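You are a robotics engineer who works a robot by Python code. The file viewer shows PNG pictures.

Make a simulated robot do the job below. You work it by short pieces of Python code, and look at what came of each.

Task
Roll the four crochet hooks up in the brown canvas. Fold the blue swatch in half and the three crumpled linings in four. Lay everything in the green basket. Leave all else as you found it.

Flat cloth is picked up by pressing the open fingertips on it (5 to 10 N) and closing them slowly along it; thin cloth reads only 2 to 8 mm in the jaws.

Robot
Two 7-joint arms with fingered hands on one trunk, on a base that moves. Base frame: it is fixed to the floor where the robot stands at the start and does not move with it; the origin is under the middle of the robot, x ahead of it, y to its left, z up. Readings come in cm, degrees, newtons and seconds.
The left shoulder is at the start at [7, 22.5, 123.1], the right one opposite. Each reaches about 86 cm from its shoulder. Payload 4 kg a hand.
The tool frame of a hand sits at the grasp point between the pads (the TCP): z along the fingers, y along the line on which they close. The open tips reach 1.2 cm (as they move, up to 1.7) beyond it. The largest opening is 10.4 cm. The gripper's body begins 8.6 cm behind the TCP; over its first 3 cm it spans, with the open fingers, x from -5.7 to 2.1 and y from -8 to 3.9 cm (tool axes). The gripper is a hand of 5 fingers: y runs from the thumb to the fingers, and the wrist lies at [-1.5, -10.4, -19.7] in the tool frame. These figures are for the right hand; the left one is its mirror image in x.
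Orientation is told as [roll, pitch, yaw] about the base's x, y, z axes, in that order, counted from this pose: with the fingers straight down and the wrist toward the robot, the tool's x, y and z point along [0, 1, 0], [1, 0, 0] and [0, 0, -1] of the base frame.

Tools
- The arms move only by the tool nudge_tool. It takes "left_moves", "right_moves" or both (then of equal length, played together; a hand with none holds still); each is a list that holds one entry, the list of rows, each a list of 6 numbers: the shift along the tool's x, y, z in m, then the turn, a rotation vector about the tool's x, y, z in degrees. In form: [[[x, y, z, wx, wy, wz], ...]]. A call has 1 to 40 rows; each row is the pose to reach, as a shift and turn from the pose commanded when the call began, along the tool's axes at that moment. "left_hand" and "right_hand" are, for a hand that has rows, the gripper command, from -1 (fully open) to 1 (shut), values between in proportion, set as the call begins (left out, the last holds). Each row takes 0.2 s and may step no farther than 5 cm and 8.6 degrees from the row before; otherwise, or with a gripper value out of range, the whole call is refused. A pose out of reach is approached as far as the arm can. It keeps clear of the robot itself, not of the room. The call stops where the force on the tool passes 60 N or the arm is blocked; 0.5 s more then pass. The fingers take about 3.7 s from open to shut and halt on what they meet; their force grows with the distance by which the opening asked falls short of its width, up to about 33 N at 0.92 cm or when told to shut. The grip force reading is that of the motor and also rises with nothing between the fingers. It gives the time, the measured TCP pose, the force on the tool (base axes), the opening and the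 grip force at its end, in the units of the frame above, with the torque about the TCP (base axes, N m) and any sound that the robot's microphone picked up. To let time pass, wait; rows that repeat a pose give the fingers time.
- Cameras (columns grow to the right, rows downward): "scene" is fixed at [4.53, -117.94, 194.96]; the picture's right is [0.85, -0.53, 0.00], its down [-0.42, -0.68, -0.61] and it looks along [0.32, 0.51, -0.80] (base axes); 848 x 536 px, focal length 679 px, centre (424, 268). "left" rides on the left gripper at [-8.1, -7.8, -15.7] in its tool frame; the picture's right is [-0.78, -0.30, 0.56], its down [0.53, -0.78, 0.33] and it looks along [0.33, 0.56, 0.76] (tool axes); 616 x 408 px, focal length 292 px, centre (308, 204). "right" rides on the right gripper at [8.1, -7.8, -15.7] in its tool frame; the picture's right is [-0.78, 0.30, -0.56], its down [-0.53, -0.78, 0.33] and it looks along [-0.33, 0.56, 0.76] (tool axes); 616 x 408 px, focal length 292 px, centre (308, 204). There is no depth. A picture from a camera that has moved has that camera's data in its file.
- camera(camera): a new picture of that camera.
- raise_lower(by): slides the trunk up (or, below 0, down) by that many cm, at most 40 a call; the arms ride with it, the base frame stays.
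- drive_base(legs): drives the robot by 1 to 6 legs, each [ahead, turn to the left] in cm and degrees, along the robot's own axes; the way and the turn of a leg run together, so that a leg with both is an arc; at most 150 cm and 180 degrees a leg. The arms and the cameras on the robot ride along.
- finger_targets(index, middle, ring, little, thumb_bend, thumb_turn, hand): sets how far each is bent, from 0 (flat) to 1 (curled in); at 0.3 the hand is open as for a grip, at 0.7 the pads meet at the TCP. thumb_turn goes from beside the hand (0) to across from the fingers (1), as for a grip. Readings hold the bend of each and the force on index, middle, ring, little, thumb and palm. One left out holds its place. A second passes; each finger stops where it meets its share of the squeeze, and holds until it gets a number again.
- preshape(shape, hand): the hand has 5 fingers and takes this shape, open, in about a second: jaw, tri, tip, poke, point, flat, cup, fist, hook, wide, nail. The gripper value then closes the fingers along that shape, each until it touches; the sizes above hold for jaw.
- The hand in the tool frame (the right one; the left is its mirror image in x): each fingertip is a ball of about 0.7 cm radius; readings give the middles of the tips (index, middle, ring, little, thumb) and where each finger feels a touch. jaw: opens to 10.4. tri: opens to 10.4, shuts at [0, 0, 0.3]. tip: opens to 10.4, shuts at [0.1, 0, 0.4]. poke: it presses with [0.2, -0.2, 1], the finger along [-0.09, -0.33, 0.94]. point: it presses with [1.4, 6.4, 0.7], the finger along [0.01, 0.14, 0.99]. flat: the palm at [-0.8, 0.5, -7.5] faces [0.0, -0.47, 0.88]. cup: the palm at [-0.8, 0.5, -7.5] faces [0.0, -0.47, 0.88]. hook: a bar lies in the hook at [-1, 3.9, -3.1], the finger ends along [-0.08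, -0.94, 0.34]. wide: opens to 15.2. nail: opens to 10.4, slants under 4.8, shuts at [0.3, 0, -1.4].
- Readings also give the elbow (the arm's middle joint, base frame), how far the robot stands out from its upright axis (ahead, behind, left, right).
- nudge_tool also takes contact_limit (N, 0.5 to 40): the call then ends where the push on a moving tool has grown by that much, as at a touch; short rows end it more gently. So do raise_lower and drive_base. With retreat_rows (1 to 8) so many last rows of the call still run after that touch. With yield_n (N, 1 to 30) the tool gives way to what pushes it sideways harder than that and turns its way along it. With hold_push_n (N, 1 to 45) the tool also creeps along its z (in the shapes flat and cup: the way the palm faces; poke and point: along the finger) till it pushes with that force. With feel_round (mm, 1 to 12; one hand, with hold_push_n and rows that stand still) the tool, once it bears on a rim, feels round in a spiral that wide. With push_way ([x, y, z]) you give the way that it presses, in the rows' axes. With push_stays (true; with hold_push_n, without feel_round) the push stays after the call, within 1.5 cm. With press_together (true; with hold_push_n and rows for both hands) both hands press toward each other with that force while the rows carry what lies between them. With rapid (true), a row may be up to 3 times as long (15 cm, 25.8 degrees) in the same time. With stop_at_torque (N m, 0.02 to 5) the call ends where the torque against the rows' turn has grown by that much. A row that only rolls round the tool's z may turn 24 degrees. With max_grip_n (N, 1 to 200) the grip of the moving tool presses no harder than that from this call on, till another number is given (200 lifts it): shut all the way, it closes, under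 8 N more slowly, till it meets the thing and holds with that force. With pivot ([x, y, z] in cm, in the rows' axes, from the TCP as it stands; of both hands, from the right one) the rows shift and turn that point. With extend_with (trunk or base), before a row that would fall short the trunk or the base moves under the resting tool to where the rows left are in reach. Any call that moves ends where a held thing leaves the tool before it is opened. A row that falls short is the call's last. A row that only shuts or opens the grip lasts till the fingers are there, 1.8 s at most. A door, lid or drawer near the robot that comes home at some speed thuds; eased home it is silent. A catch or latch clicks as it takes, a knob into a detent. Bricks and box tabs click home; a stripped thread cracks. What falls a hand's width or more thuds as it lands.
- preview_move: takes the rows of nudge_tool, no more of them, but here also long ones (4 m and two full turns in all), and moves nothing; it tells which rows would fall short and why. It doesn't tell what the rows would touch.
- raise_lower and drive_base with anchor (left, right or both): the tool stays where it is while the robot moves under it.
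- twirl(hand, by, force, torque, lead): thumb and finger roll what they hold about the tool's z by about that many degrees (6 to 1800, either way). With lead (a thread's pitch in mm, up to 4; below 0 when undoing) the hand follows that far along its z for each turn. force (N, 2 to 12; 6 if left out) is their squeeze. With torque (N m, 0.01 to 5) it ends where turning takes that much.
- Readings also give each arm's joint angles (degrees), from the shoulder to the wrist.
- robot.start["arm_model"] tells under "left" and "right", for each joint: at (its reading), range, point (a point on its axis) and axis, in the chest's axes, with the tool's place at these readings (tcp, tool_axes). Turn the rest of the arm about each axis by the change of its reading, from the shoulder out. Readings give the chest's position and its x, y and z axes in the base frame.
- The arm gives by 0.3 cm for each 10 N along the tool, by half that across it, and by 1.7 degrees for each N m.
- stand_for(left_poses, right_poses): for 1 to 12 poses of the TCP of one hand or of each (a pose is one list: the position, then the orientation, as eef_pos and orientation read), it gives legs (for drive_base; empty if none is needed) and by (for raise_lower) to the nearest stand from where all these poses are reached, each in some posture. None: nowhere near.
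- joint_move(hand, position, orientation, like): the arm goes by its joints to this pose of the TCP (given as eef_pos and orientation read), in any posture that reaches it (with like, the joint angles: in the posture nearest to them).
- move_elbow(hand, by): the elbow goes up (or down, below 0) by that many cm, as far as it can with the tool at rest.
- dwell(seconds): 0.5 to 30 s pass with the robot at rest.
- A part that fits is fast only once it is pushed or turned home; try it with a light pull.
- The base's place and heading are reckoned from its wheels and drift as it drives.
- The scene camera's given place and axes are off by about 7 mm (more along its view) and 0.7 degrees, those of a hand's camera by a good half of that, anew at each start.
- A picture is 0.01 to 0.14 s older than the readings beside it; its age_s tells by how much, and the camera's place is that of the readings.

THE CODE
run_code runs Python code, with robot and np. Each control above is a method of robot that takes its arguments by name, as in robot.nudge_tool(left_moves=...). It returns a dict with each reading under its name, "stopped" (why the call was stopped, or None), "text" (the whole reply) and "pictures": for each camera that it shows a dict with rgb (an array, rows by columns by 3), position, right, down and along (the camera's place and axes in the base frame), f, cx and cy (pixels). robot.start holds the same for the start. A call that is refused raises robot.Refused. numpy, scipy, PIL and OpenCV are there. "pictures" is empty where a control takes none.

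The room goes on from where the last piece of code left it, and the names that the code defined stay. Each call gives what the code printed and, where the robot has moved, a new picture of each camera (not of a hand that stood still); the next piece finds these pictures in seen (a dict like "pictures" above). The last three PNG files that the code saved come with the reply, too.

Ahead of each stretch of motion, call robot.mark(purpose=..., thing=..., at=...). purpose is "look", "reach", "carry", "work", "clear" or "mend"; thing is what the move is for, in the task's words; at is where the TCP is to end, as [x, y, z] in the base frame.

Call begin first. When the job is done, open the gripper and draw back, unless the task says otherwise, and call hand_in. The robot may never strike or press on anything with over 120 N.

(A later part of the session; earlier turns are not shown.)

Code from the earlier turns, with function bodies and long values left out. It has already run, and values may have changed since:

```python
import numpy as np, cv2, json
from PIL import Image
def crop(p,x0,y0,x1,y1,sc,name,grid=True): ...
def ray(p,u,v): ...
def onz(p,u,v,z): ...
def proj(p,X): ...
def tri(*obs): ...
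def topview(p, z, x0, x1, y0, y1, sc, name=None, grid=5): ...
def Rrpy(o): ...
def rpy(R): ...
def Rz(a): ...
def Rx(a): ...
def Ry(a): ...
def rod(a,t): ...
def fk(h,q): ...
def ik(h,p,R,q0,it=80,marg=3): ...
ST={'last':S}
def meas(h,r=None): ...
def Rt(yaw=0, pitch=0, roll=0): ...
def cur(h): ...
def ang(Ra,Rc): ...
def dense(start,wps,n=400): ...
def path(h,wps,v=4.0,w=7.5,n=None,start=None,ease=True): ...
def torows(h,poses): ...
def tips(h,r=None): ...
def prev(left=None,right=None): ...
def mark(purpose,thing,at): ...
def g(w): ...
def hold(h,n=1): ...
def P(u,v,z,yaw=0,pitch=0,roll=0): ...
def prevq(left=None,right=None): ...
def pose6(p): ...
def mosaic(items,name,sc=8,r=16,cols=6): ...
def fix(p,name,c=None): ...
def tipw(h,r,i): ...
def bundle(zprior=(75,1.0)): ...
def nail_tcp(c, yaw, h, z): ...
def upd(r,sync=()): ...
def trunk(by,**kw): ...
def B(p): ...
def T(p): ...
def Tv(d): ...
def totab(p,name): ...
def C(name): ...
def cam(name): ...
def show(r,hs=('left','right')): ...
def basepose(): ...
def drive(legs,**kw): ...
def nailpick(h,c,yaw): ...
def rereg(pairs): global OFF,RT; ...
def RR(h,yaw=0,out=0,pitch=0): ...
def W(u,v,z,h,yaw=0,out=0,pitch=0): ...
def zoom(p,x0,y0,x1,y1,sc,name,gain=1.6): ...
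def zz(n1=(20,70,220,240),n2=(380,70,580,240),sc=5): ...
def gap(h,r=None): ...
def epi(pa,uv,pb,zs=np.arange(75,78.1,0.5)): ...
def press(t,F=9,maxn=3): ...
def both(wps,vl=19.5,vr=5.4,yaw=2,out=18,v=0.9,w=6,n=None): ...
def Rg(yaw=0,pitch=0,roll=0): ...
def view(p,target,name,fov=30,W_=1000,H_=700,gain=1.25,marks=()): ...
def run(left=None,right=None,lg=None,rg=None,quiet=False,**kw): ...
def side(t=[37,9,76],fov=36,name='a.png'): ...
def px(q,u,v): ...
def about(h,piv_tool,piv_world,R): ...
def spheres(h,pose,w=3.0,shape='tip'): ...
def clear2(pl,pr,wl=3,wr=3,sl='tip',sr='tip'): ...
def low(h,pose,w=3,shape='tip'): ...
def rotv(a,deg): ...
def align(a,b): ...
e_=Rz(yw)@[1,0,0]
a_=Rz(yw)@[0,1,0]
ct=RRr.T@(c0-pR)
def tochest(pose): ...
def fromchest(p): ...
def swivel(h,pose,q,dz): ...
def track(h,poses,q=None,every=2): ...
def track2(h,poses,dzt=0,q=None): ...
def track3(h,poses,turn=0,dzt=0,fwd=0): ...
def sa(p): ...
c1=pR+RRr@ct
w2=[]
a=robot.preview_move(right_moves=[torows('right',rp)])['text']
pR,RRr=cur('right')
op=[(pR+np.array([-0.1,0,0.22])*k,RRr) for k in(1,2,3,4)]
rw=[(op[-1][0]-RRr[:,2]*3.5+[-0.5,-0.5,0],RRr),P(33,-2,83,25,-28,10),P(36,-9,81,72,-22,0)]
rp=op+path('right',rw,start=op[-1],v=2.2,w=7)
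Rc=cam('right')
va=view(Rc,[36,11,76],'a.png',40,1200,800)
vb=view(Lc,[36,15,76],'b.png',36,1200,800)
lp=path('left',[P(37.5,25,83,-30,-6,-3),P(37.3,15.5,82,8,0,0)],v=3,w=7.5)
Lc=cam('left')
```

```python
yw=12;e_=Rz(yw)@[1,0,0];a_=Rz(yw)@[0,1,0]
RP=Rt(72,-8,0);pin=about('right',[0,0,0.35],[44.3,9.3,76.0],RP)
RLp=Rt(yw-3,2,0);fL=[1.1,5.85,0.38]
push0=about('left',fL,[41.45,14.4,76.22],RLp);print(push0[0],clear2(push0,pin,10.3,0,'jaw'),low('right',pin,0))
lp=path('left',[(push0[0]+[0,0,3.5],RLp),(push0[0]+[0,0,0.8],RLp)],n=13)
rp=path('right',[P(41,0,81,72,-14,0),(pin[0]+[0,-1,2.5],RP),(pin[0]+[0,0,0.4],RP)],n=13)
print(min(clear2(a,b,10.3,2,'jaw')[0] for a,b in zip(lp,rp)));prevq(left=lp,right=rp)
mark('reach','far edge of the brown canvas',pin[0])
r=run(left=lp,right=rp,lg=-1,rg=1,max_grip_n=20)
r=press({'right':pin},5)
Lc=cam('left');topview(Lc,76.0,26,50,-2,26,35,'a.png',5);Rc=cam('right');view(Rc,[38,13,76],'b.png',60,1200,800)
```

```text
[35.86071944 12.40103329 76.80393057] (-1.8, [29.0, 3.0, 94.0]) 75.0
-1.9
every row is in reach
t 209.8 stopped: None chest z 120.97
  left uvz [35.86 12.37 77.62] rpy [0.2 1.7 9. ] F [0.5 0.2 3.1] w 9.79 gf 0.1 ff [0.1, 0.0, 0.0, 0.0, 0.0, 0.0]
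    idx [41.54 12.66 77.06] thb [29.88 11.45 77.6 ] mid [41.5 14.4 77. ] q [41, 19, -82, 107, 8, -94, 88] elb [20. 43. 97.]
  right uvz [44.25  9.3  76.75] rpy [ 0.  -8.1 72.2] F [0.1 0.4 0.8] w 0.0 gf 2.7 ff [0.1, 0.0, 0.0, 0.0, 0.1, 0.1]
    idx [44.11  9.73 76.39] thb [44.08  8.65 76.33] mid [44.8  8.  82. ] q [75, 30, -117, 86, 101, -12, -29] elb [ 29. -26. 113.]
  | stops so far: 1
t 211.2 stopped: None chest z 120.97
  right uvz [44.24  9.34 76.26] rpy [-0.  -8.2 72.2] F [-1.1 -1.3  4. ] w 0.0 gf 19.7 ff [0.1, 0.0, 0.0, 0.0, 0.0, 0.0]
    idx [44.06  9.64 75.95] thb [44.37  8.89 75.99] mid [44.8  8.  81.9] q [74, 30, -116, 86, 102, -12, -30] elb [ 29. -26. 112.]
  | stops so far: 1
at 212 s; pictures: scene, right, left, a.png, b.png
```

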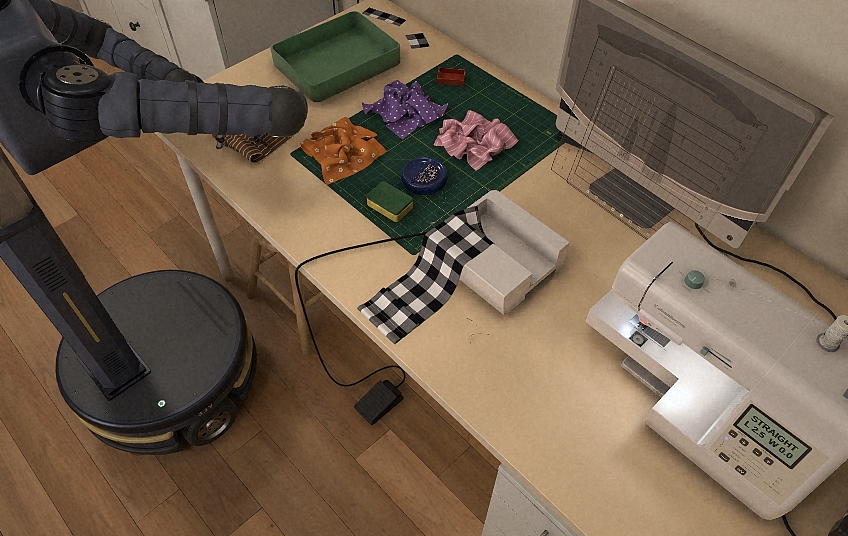

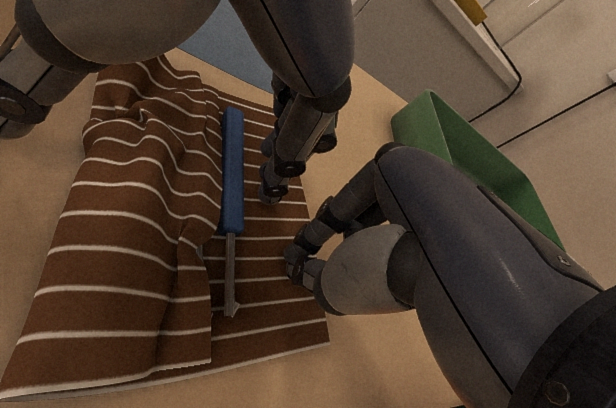

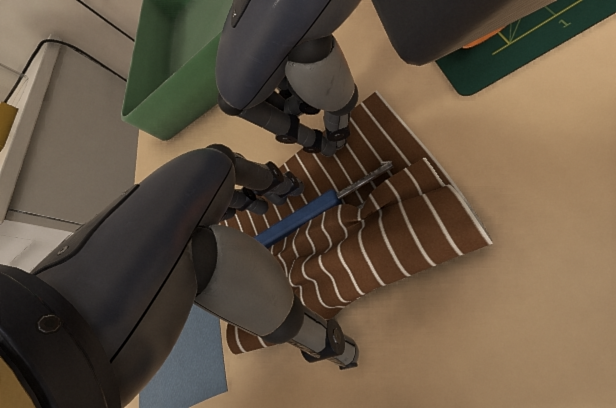

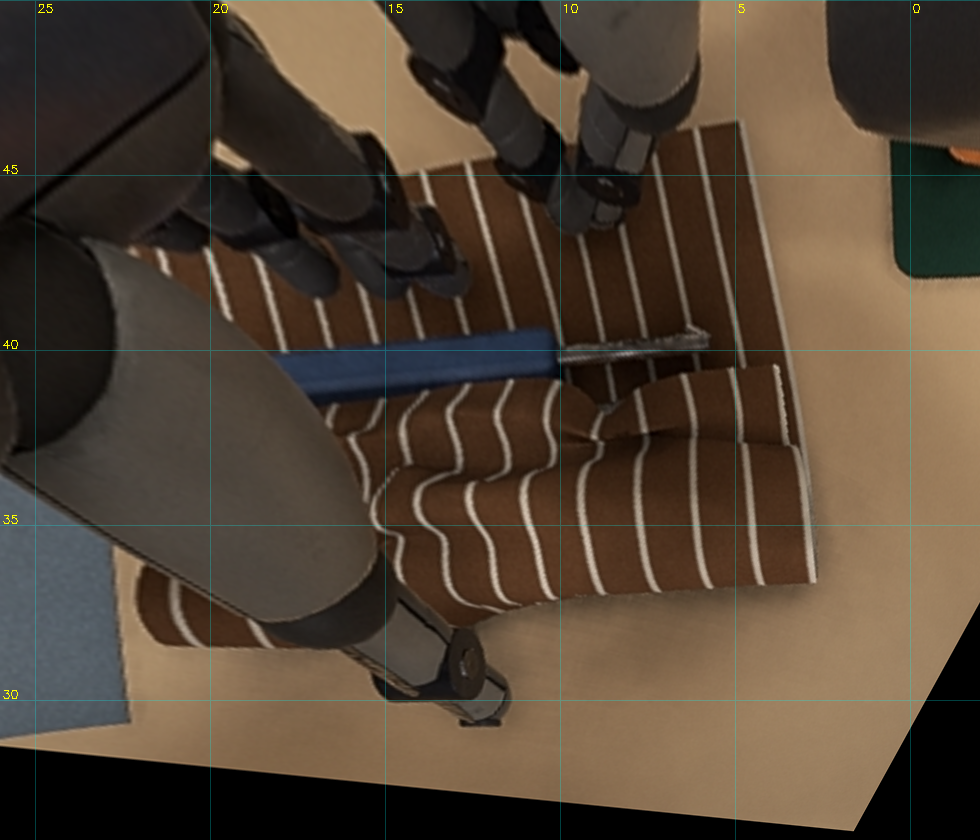

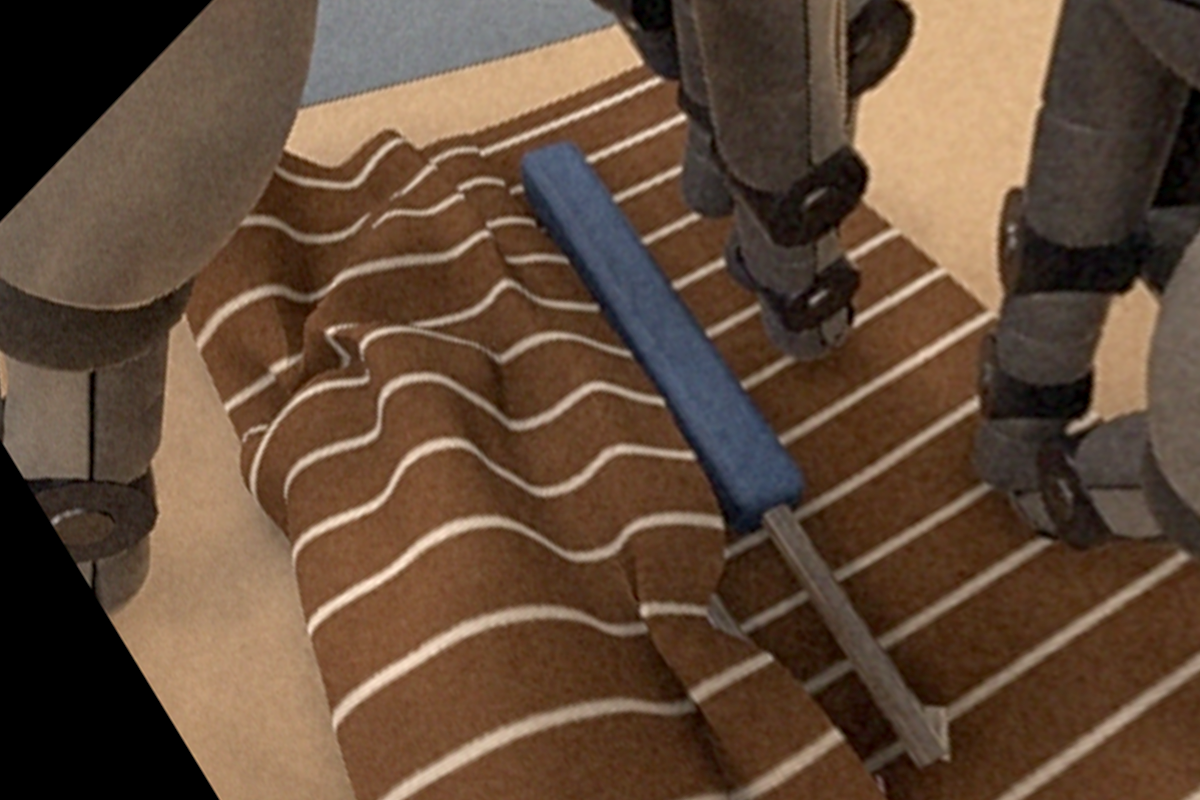

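```python
show(ST['last'])
print(push0, e_, a_)
s=cam('scene');l=cam('left');r_=cam('right')
topview(s,75.3,20,100,-45,45,11,'top.png')
Image.fromarray(l['rgb']).resize((1232,816),Image.BICUBIC).save('l.png')
Image.fromarray(r_['rgb']).resize((1232,816),Image.BICUBIC).save('r.png')
```

```text
t 211.2 stopped: None chest z 120.97
  left uvz [35.84 12.36 77.63] rpy [0.2 1.7 9. ] F [0.6 0.8 3.2] w 9.79 gf 0.0 ff [0.0, 0.0, 0.1, 0.1, 0.0, 0.1]
    idx [41.52 12.66 77.07] thb [29.86 11.45 77.61] mid [41.5 14.3 77. ] q [41, 19, -82, 107, 8, -94, 88] elb [20. 43. 97.]
  right uvz [44.24  9.34 76.26] rpy [-0.  -8.2 72.2] F [-1.1 -1.3  4. ] w 0.0 gf 19.7 ff [0.1, 0.0, 0.0, 0.0, 0.0, 0.0]
    idx [44.06  9.64 75.95] thb [44.37  8.89 75.99] mid [44.8  8.  81.9] q [74, 30, -116, 86, 102, -12, -30] elb [ 29. -26. 112.]
  | stops so far: 1
(array([35.86071944, 12.40103329, 76.80393057]), array([[-0.15643447,  0.98708667, -0.03446983],
       [ 0.98768834,  0.15633917, -0.00545948],
       [ 0.        , -0.0348995 , -0.99939083]])) [0.9781476  0.20791169 0.        ] [-0.20791169  0.9781476   0.        ]
at 215 s; pictures: top.png, l.png, r.png
```

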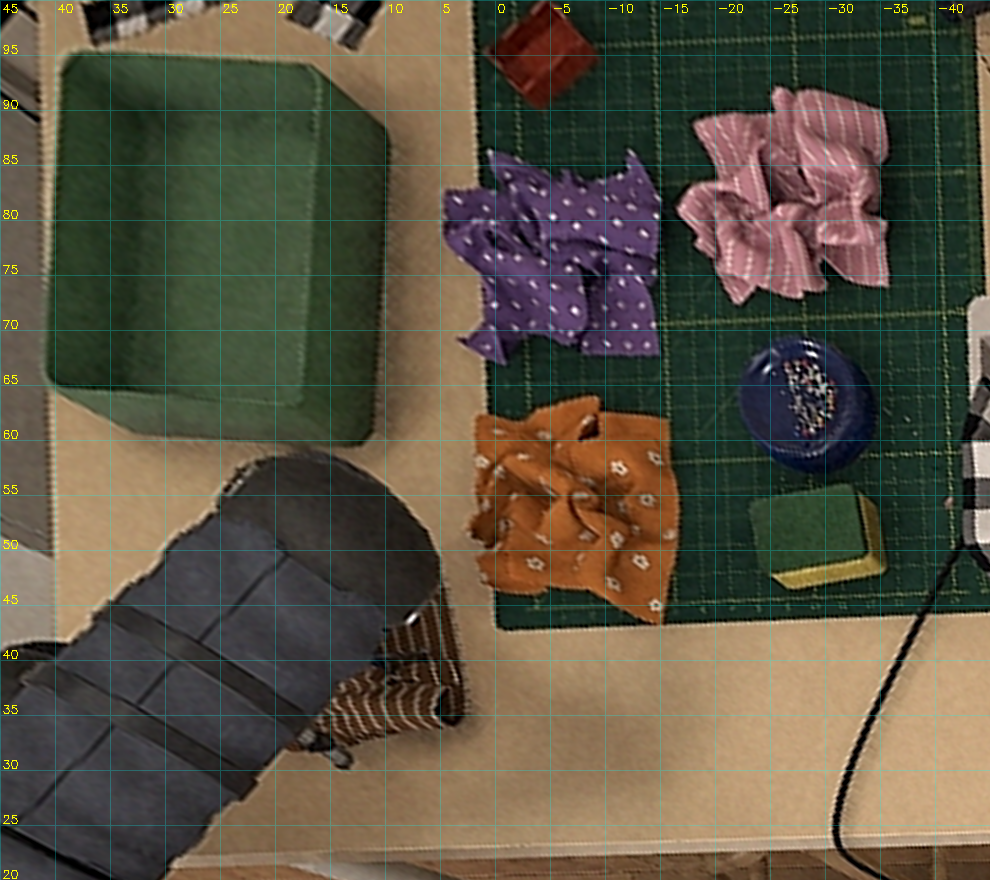

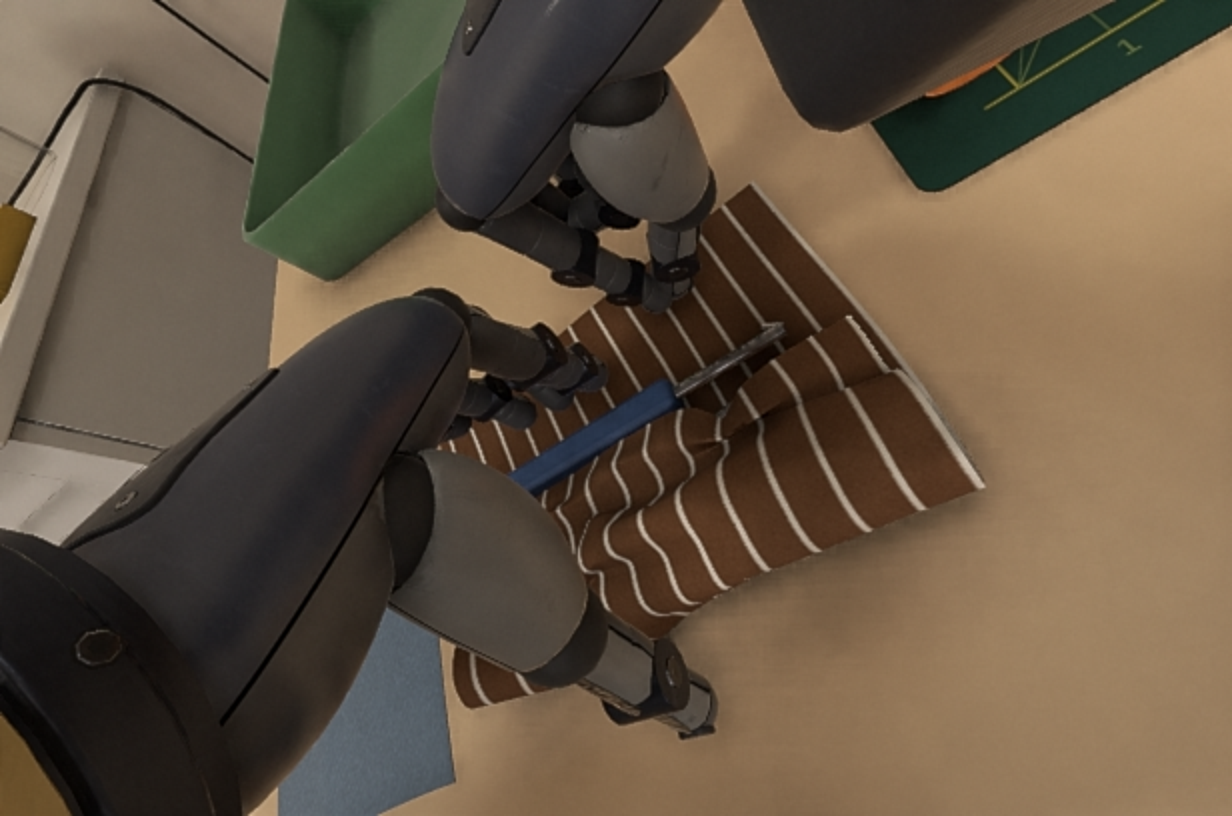

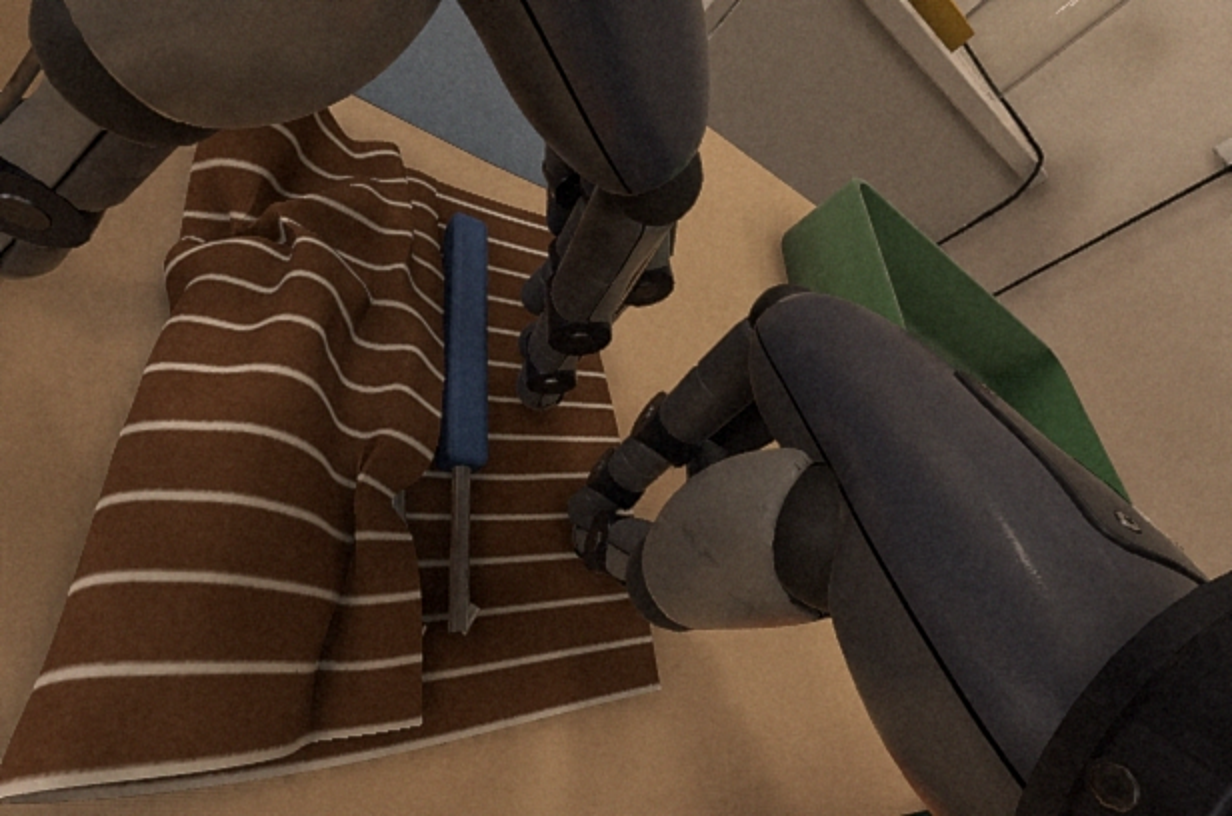

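```python
p1=(push0[0]-e_*3.5,push0[1])
mark('work','crochet hooks in the brown canvas',push0[0]-e_*6)
wps=[(push0[0]-e_*0.15,push0[1]),p1]
r=run(left=path('left',wps,v=0.5))
l=cam('left');r_=cam('right')
Image.fromarray(l['rgb']).resize((1232,816),Image.BICUBIC).save('l.png')
Image.fromarray(r_['rgb']).resize((1232,816),Image.BICUBIC).save('r.png')
```

```text
t 217.4 stopped: None chest z 121.02
  left uvz [32.46 11.61 76.79] rpy [0.2 1.7 9. ] F [ 0.9 -0.8  0.6] w 9.81 gf 0.0 ff [0.1, 0.1, 0.1, 0.0, 0.0, 0.0]
    idx [38.24 11.97 76.31] thb [26.49 10.7  76.77] mid [38.1 13.6 76.2] q [38, 18, -85, 110, 4, -96, 91] elb [19. 42. 96.]
  | stops so far: 1
at 218 s; pictures: scene, left, l.png, r.png
```

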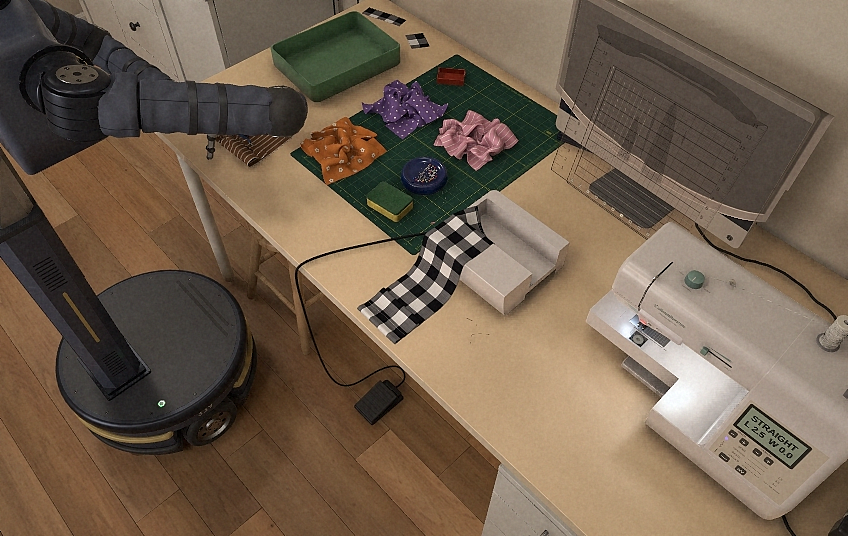

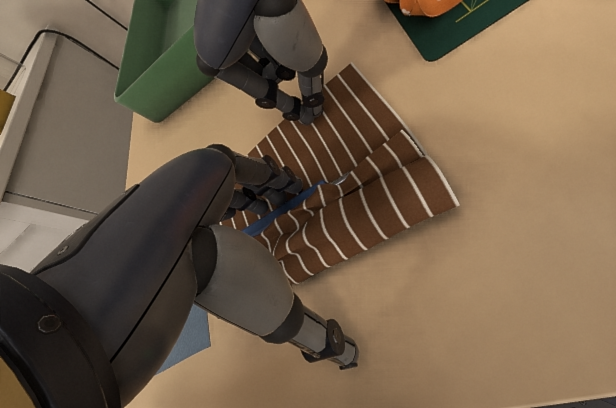

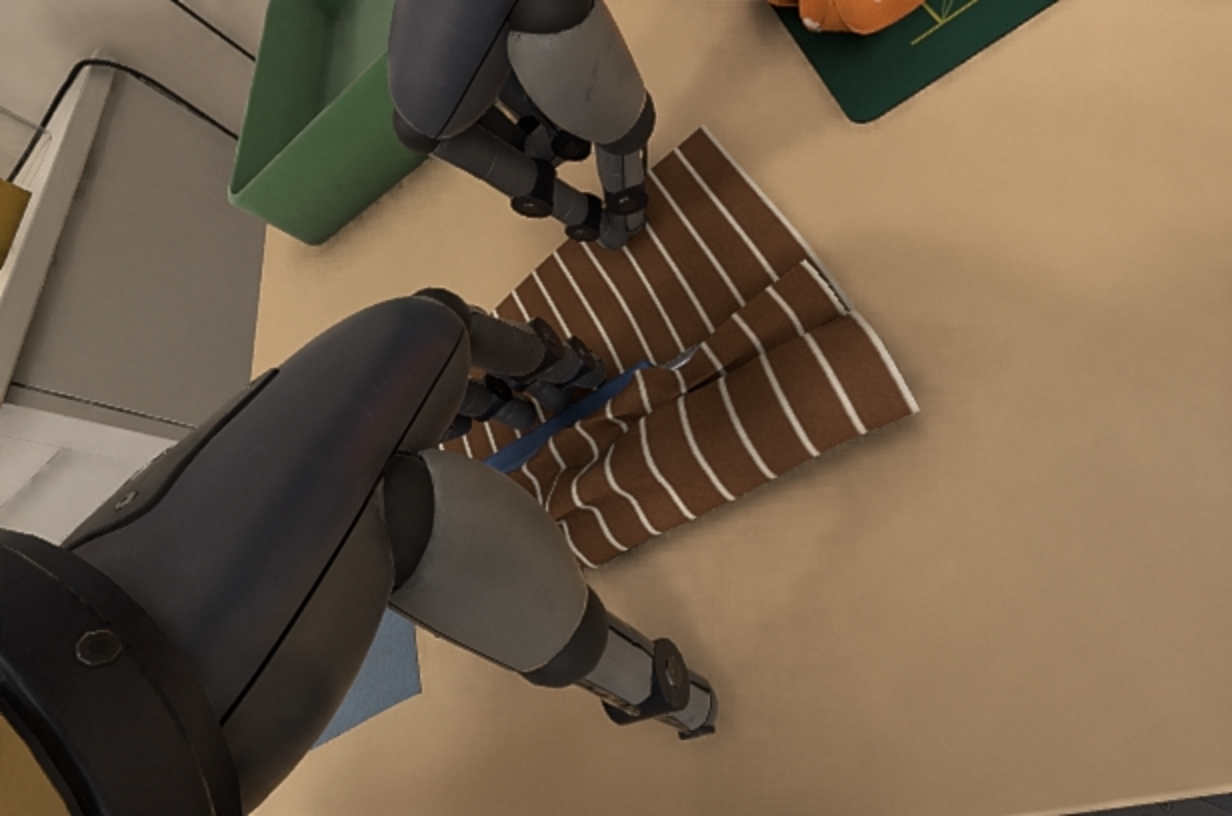

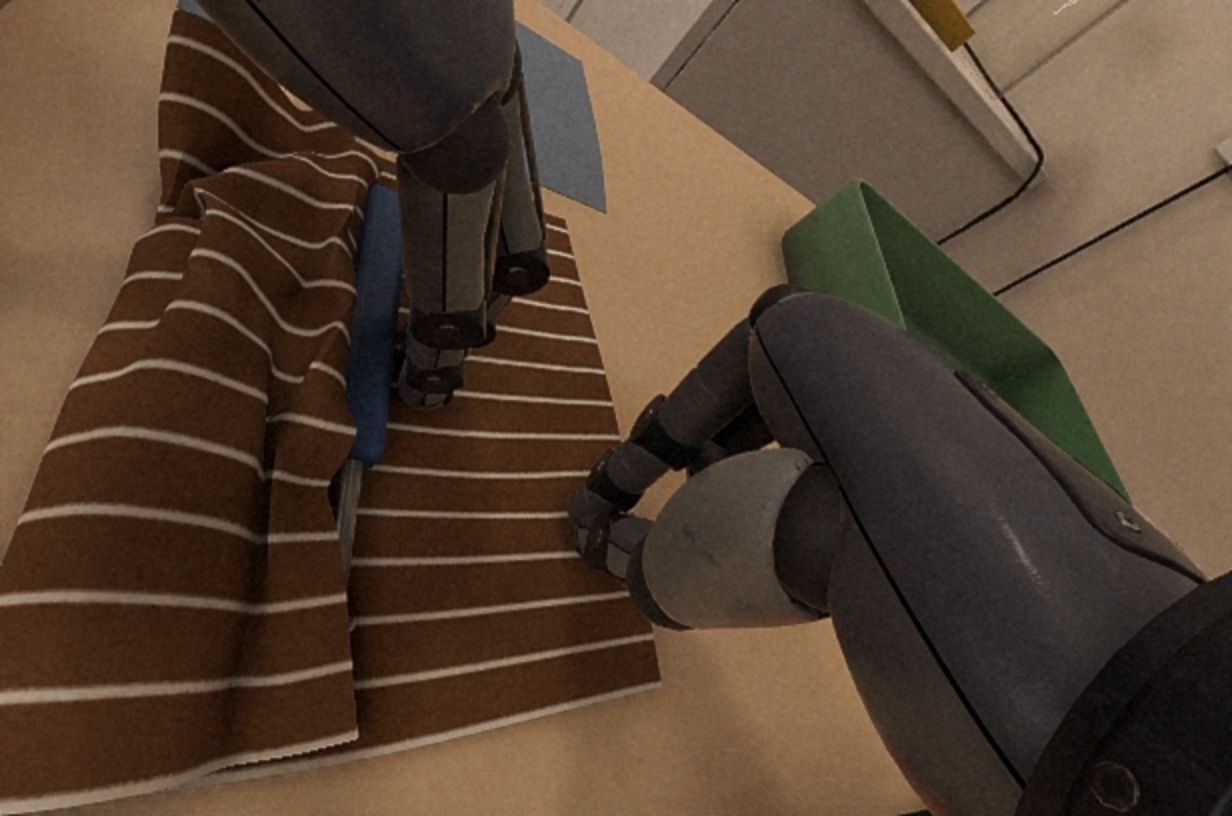

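```python
topview(r_,75.3,24,50,-2,28,35,'a.png',grid=2)
topview(l,76.3,24,50,-2,28,35,'b.png',grid=2)
topview(r_,76.3,24,50,-2,28,35,'c.png',grid=2)
```

```text
at 218 s; pictures: a.png, b.png, c.png
```

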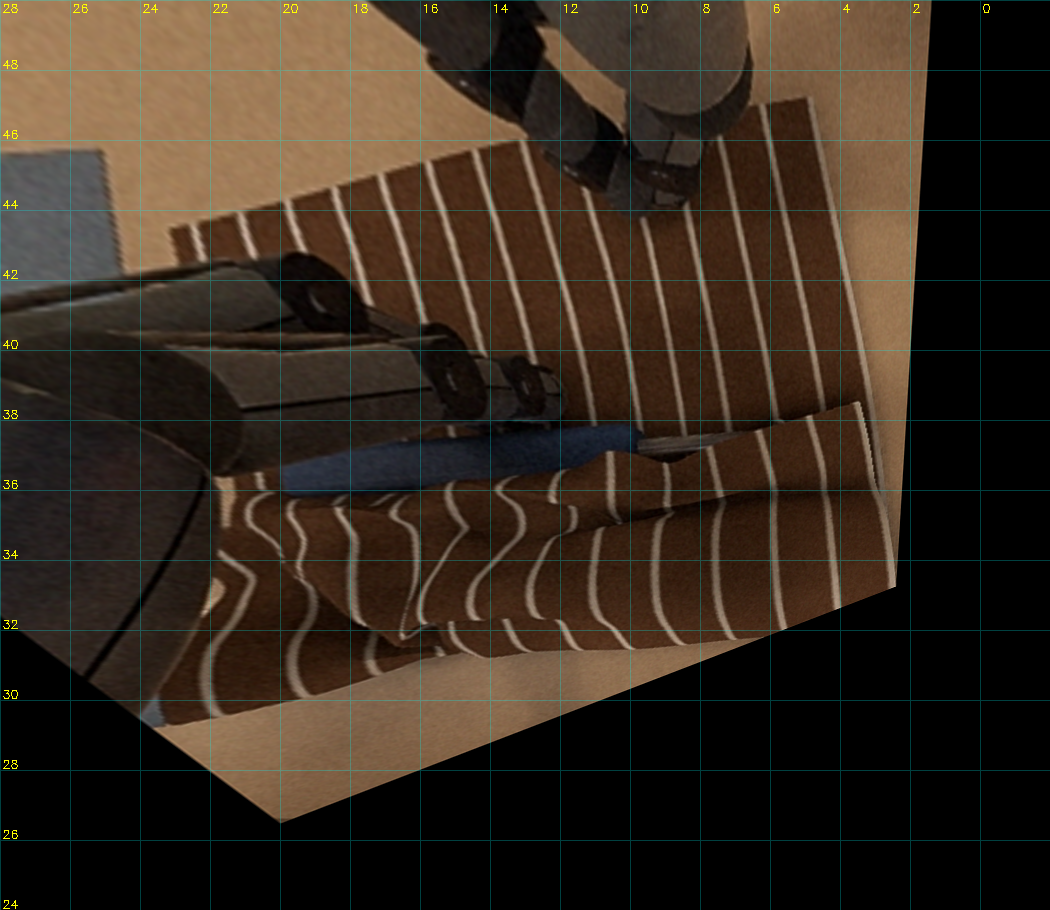

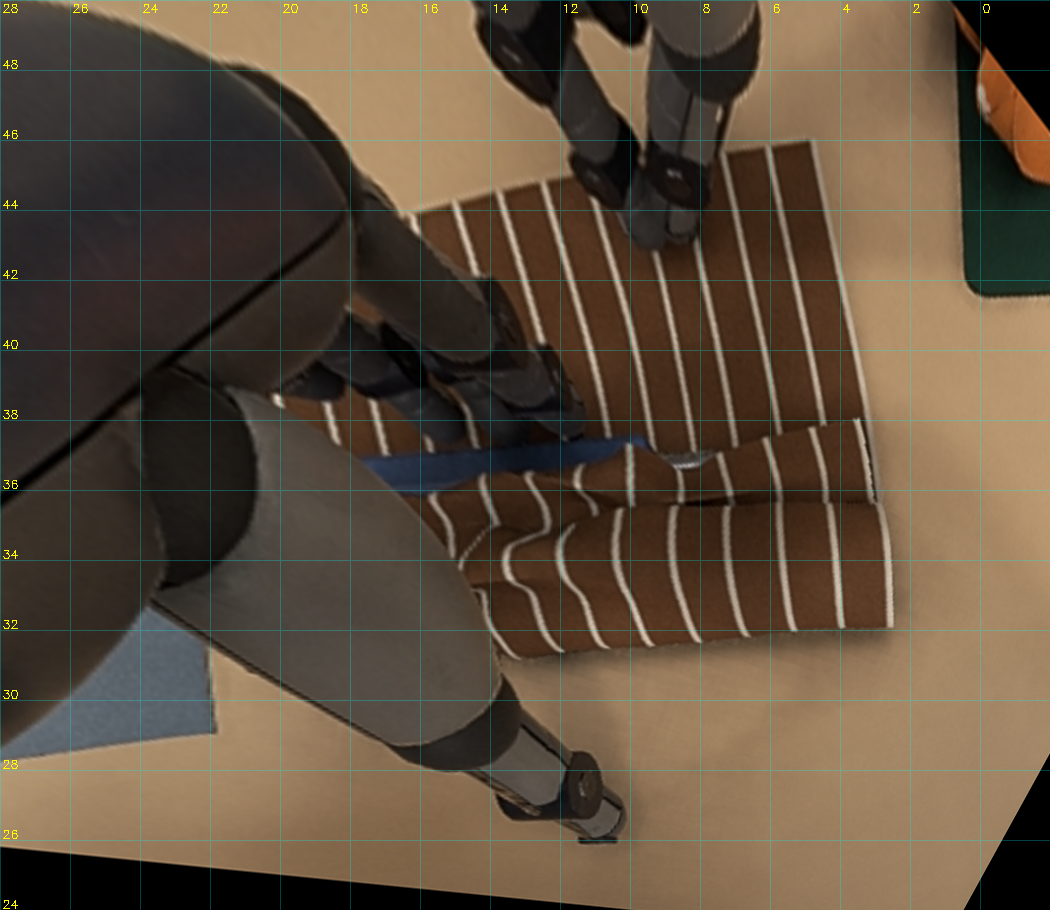

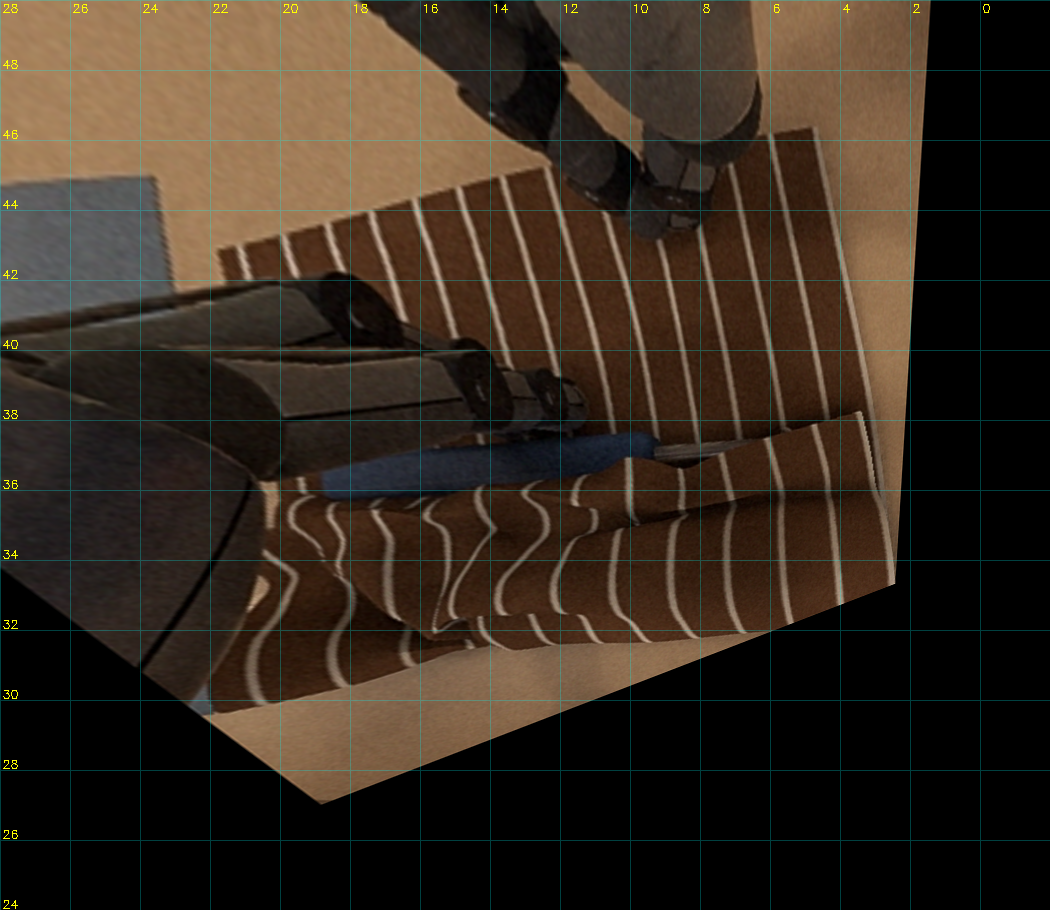

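```python
p2=(push0[0]-e_*6.3,push0[1])
r=run(left=path('left',[p2],v=0.45))
l=cam('left');r_=cam('right')
Image.fromarray(r_['rgb']).resize((1232,816),Image.BICUBIC).save('r.png')
topview(l,76.3,24,50,-2,28,35,'b.png',grid=2)
topview(r_,76.3,24,50,-2,28,35,'c.png',grid=2)
```

```text
t 222.0 stopped: None chest z 121.02
  left uvz [29.71 11.   76.81] rpy [0.2 1.7 9. ] F [1.  0.7 1.2] w 9.61 gf 0.1 ff [0.3, 0.2, 0.0, 0.0, 0.0, 0.0]
    idx [35.62 11.29 76.47] thb [23.76 10.02 76.9 ] mid [35.4 13.  76.2] q [36, 18, -86, 113, 2, -100, 92] elb [18. 42. 95.]
  | stops so far: 1
at 222 s; pictures: scene, left, r.png, b.png, c.png
```

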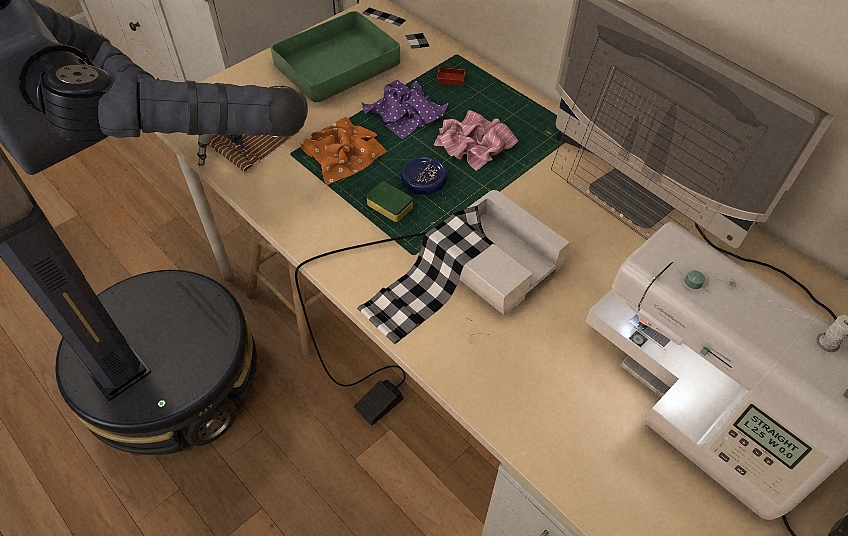

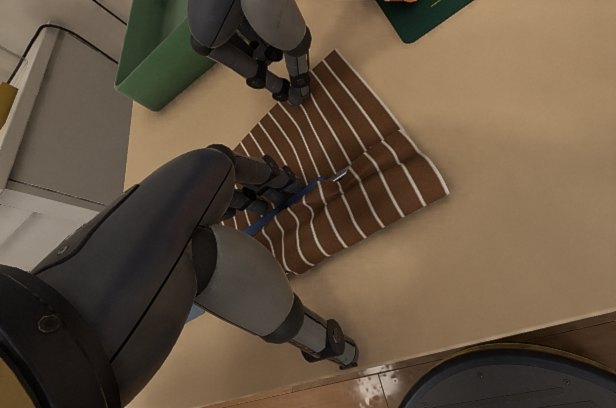

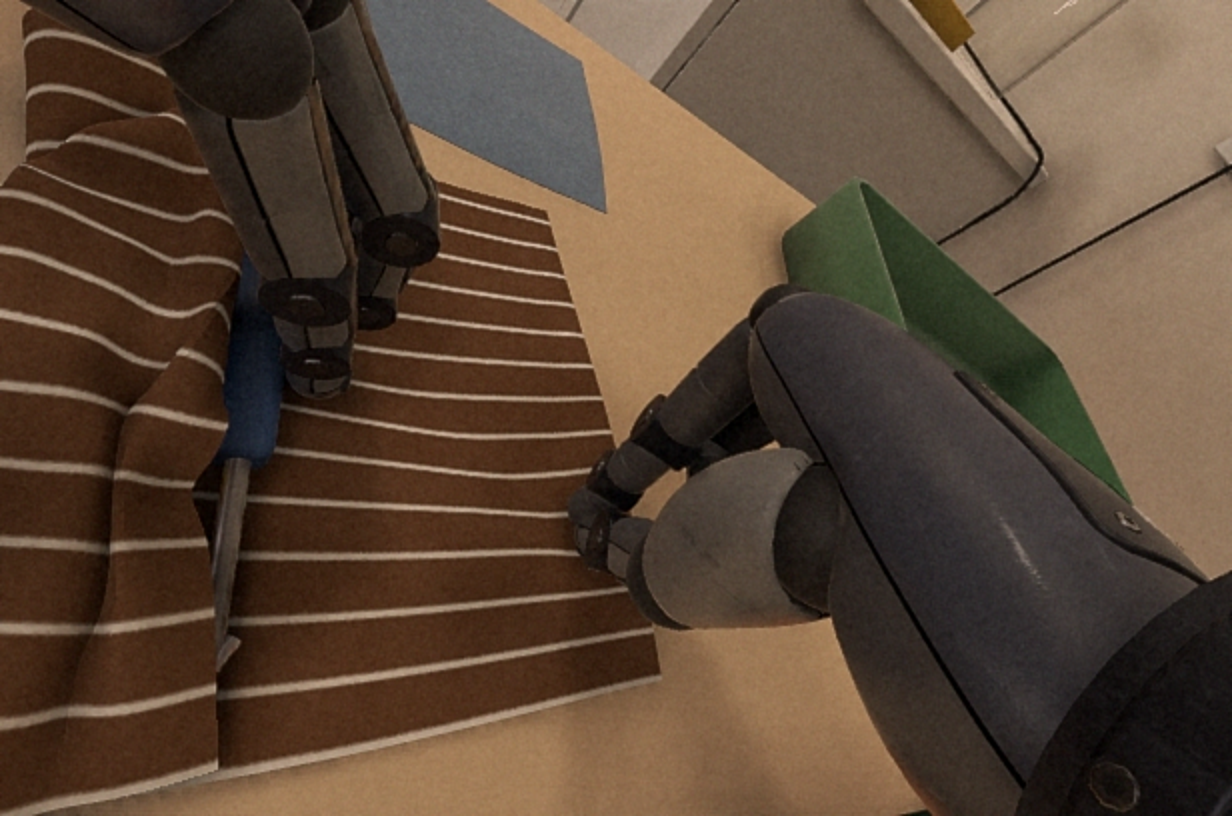

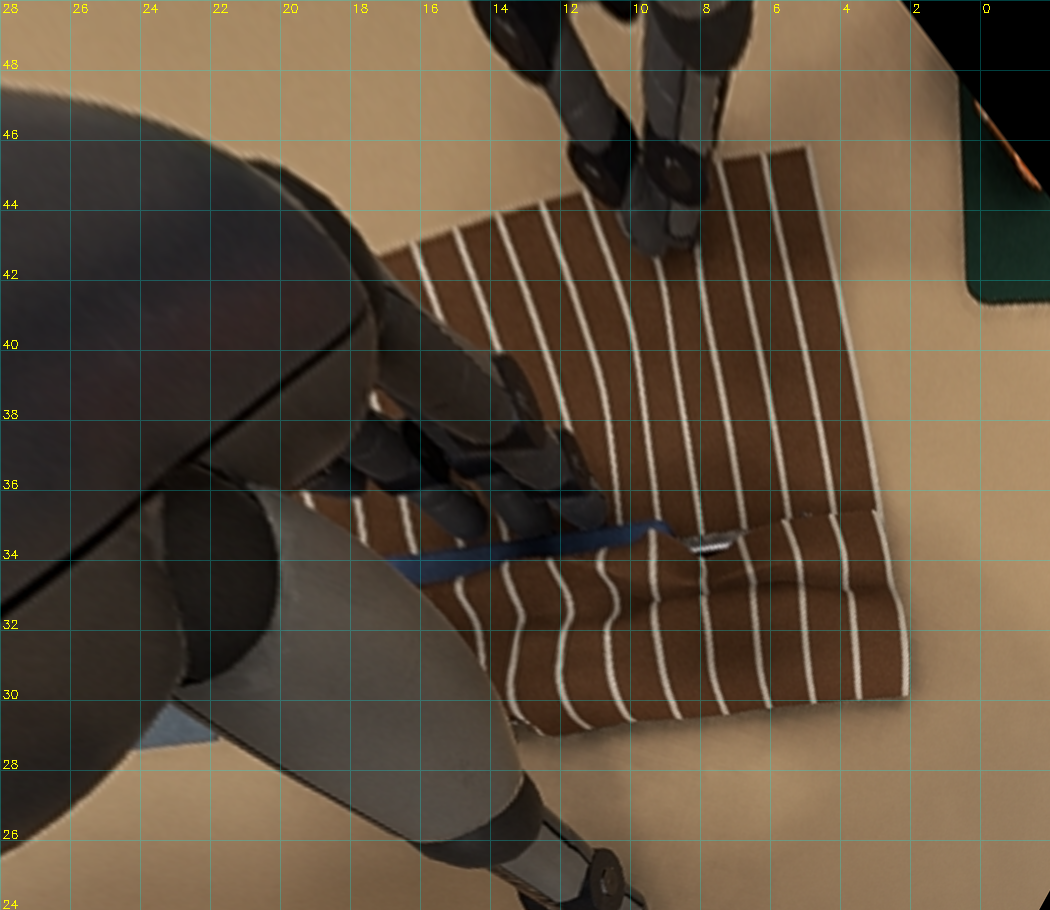

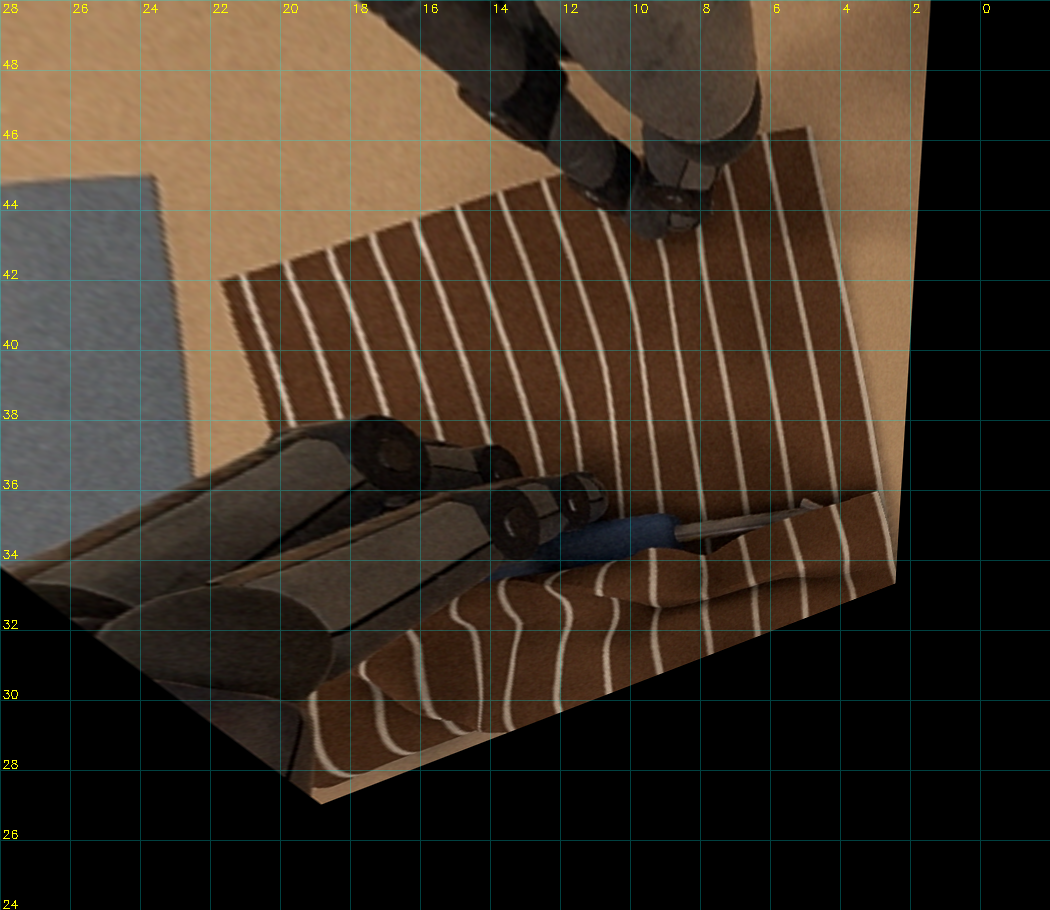

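```python
s=cam('scene')
ql=view(l,(32.5,11,76.3),'a.png',fov=50,W_=1200,H_=700)
qr=view(r_,(33.5,11,76.3),'b.png',fov=50,W_=1200,H_=700)
qs=view(s,(34,10,76.3),'c.png',fov=10,W_=1200,H_=700)
print(l['position'],r_['position'],s['position'])
```

```text
[23.71628867  1.92075106 92.38466809] [34.43116479  2.72797256 90.18503441] [ -17.85539862 -116.51874501  194.9012095 ]
at 224 s; pictures: a.png, b.png, c.png
```

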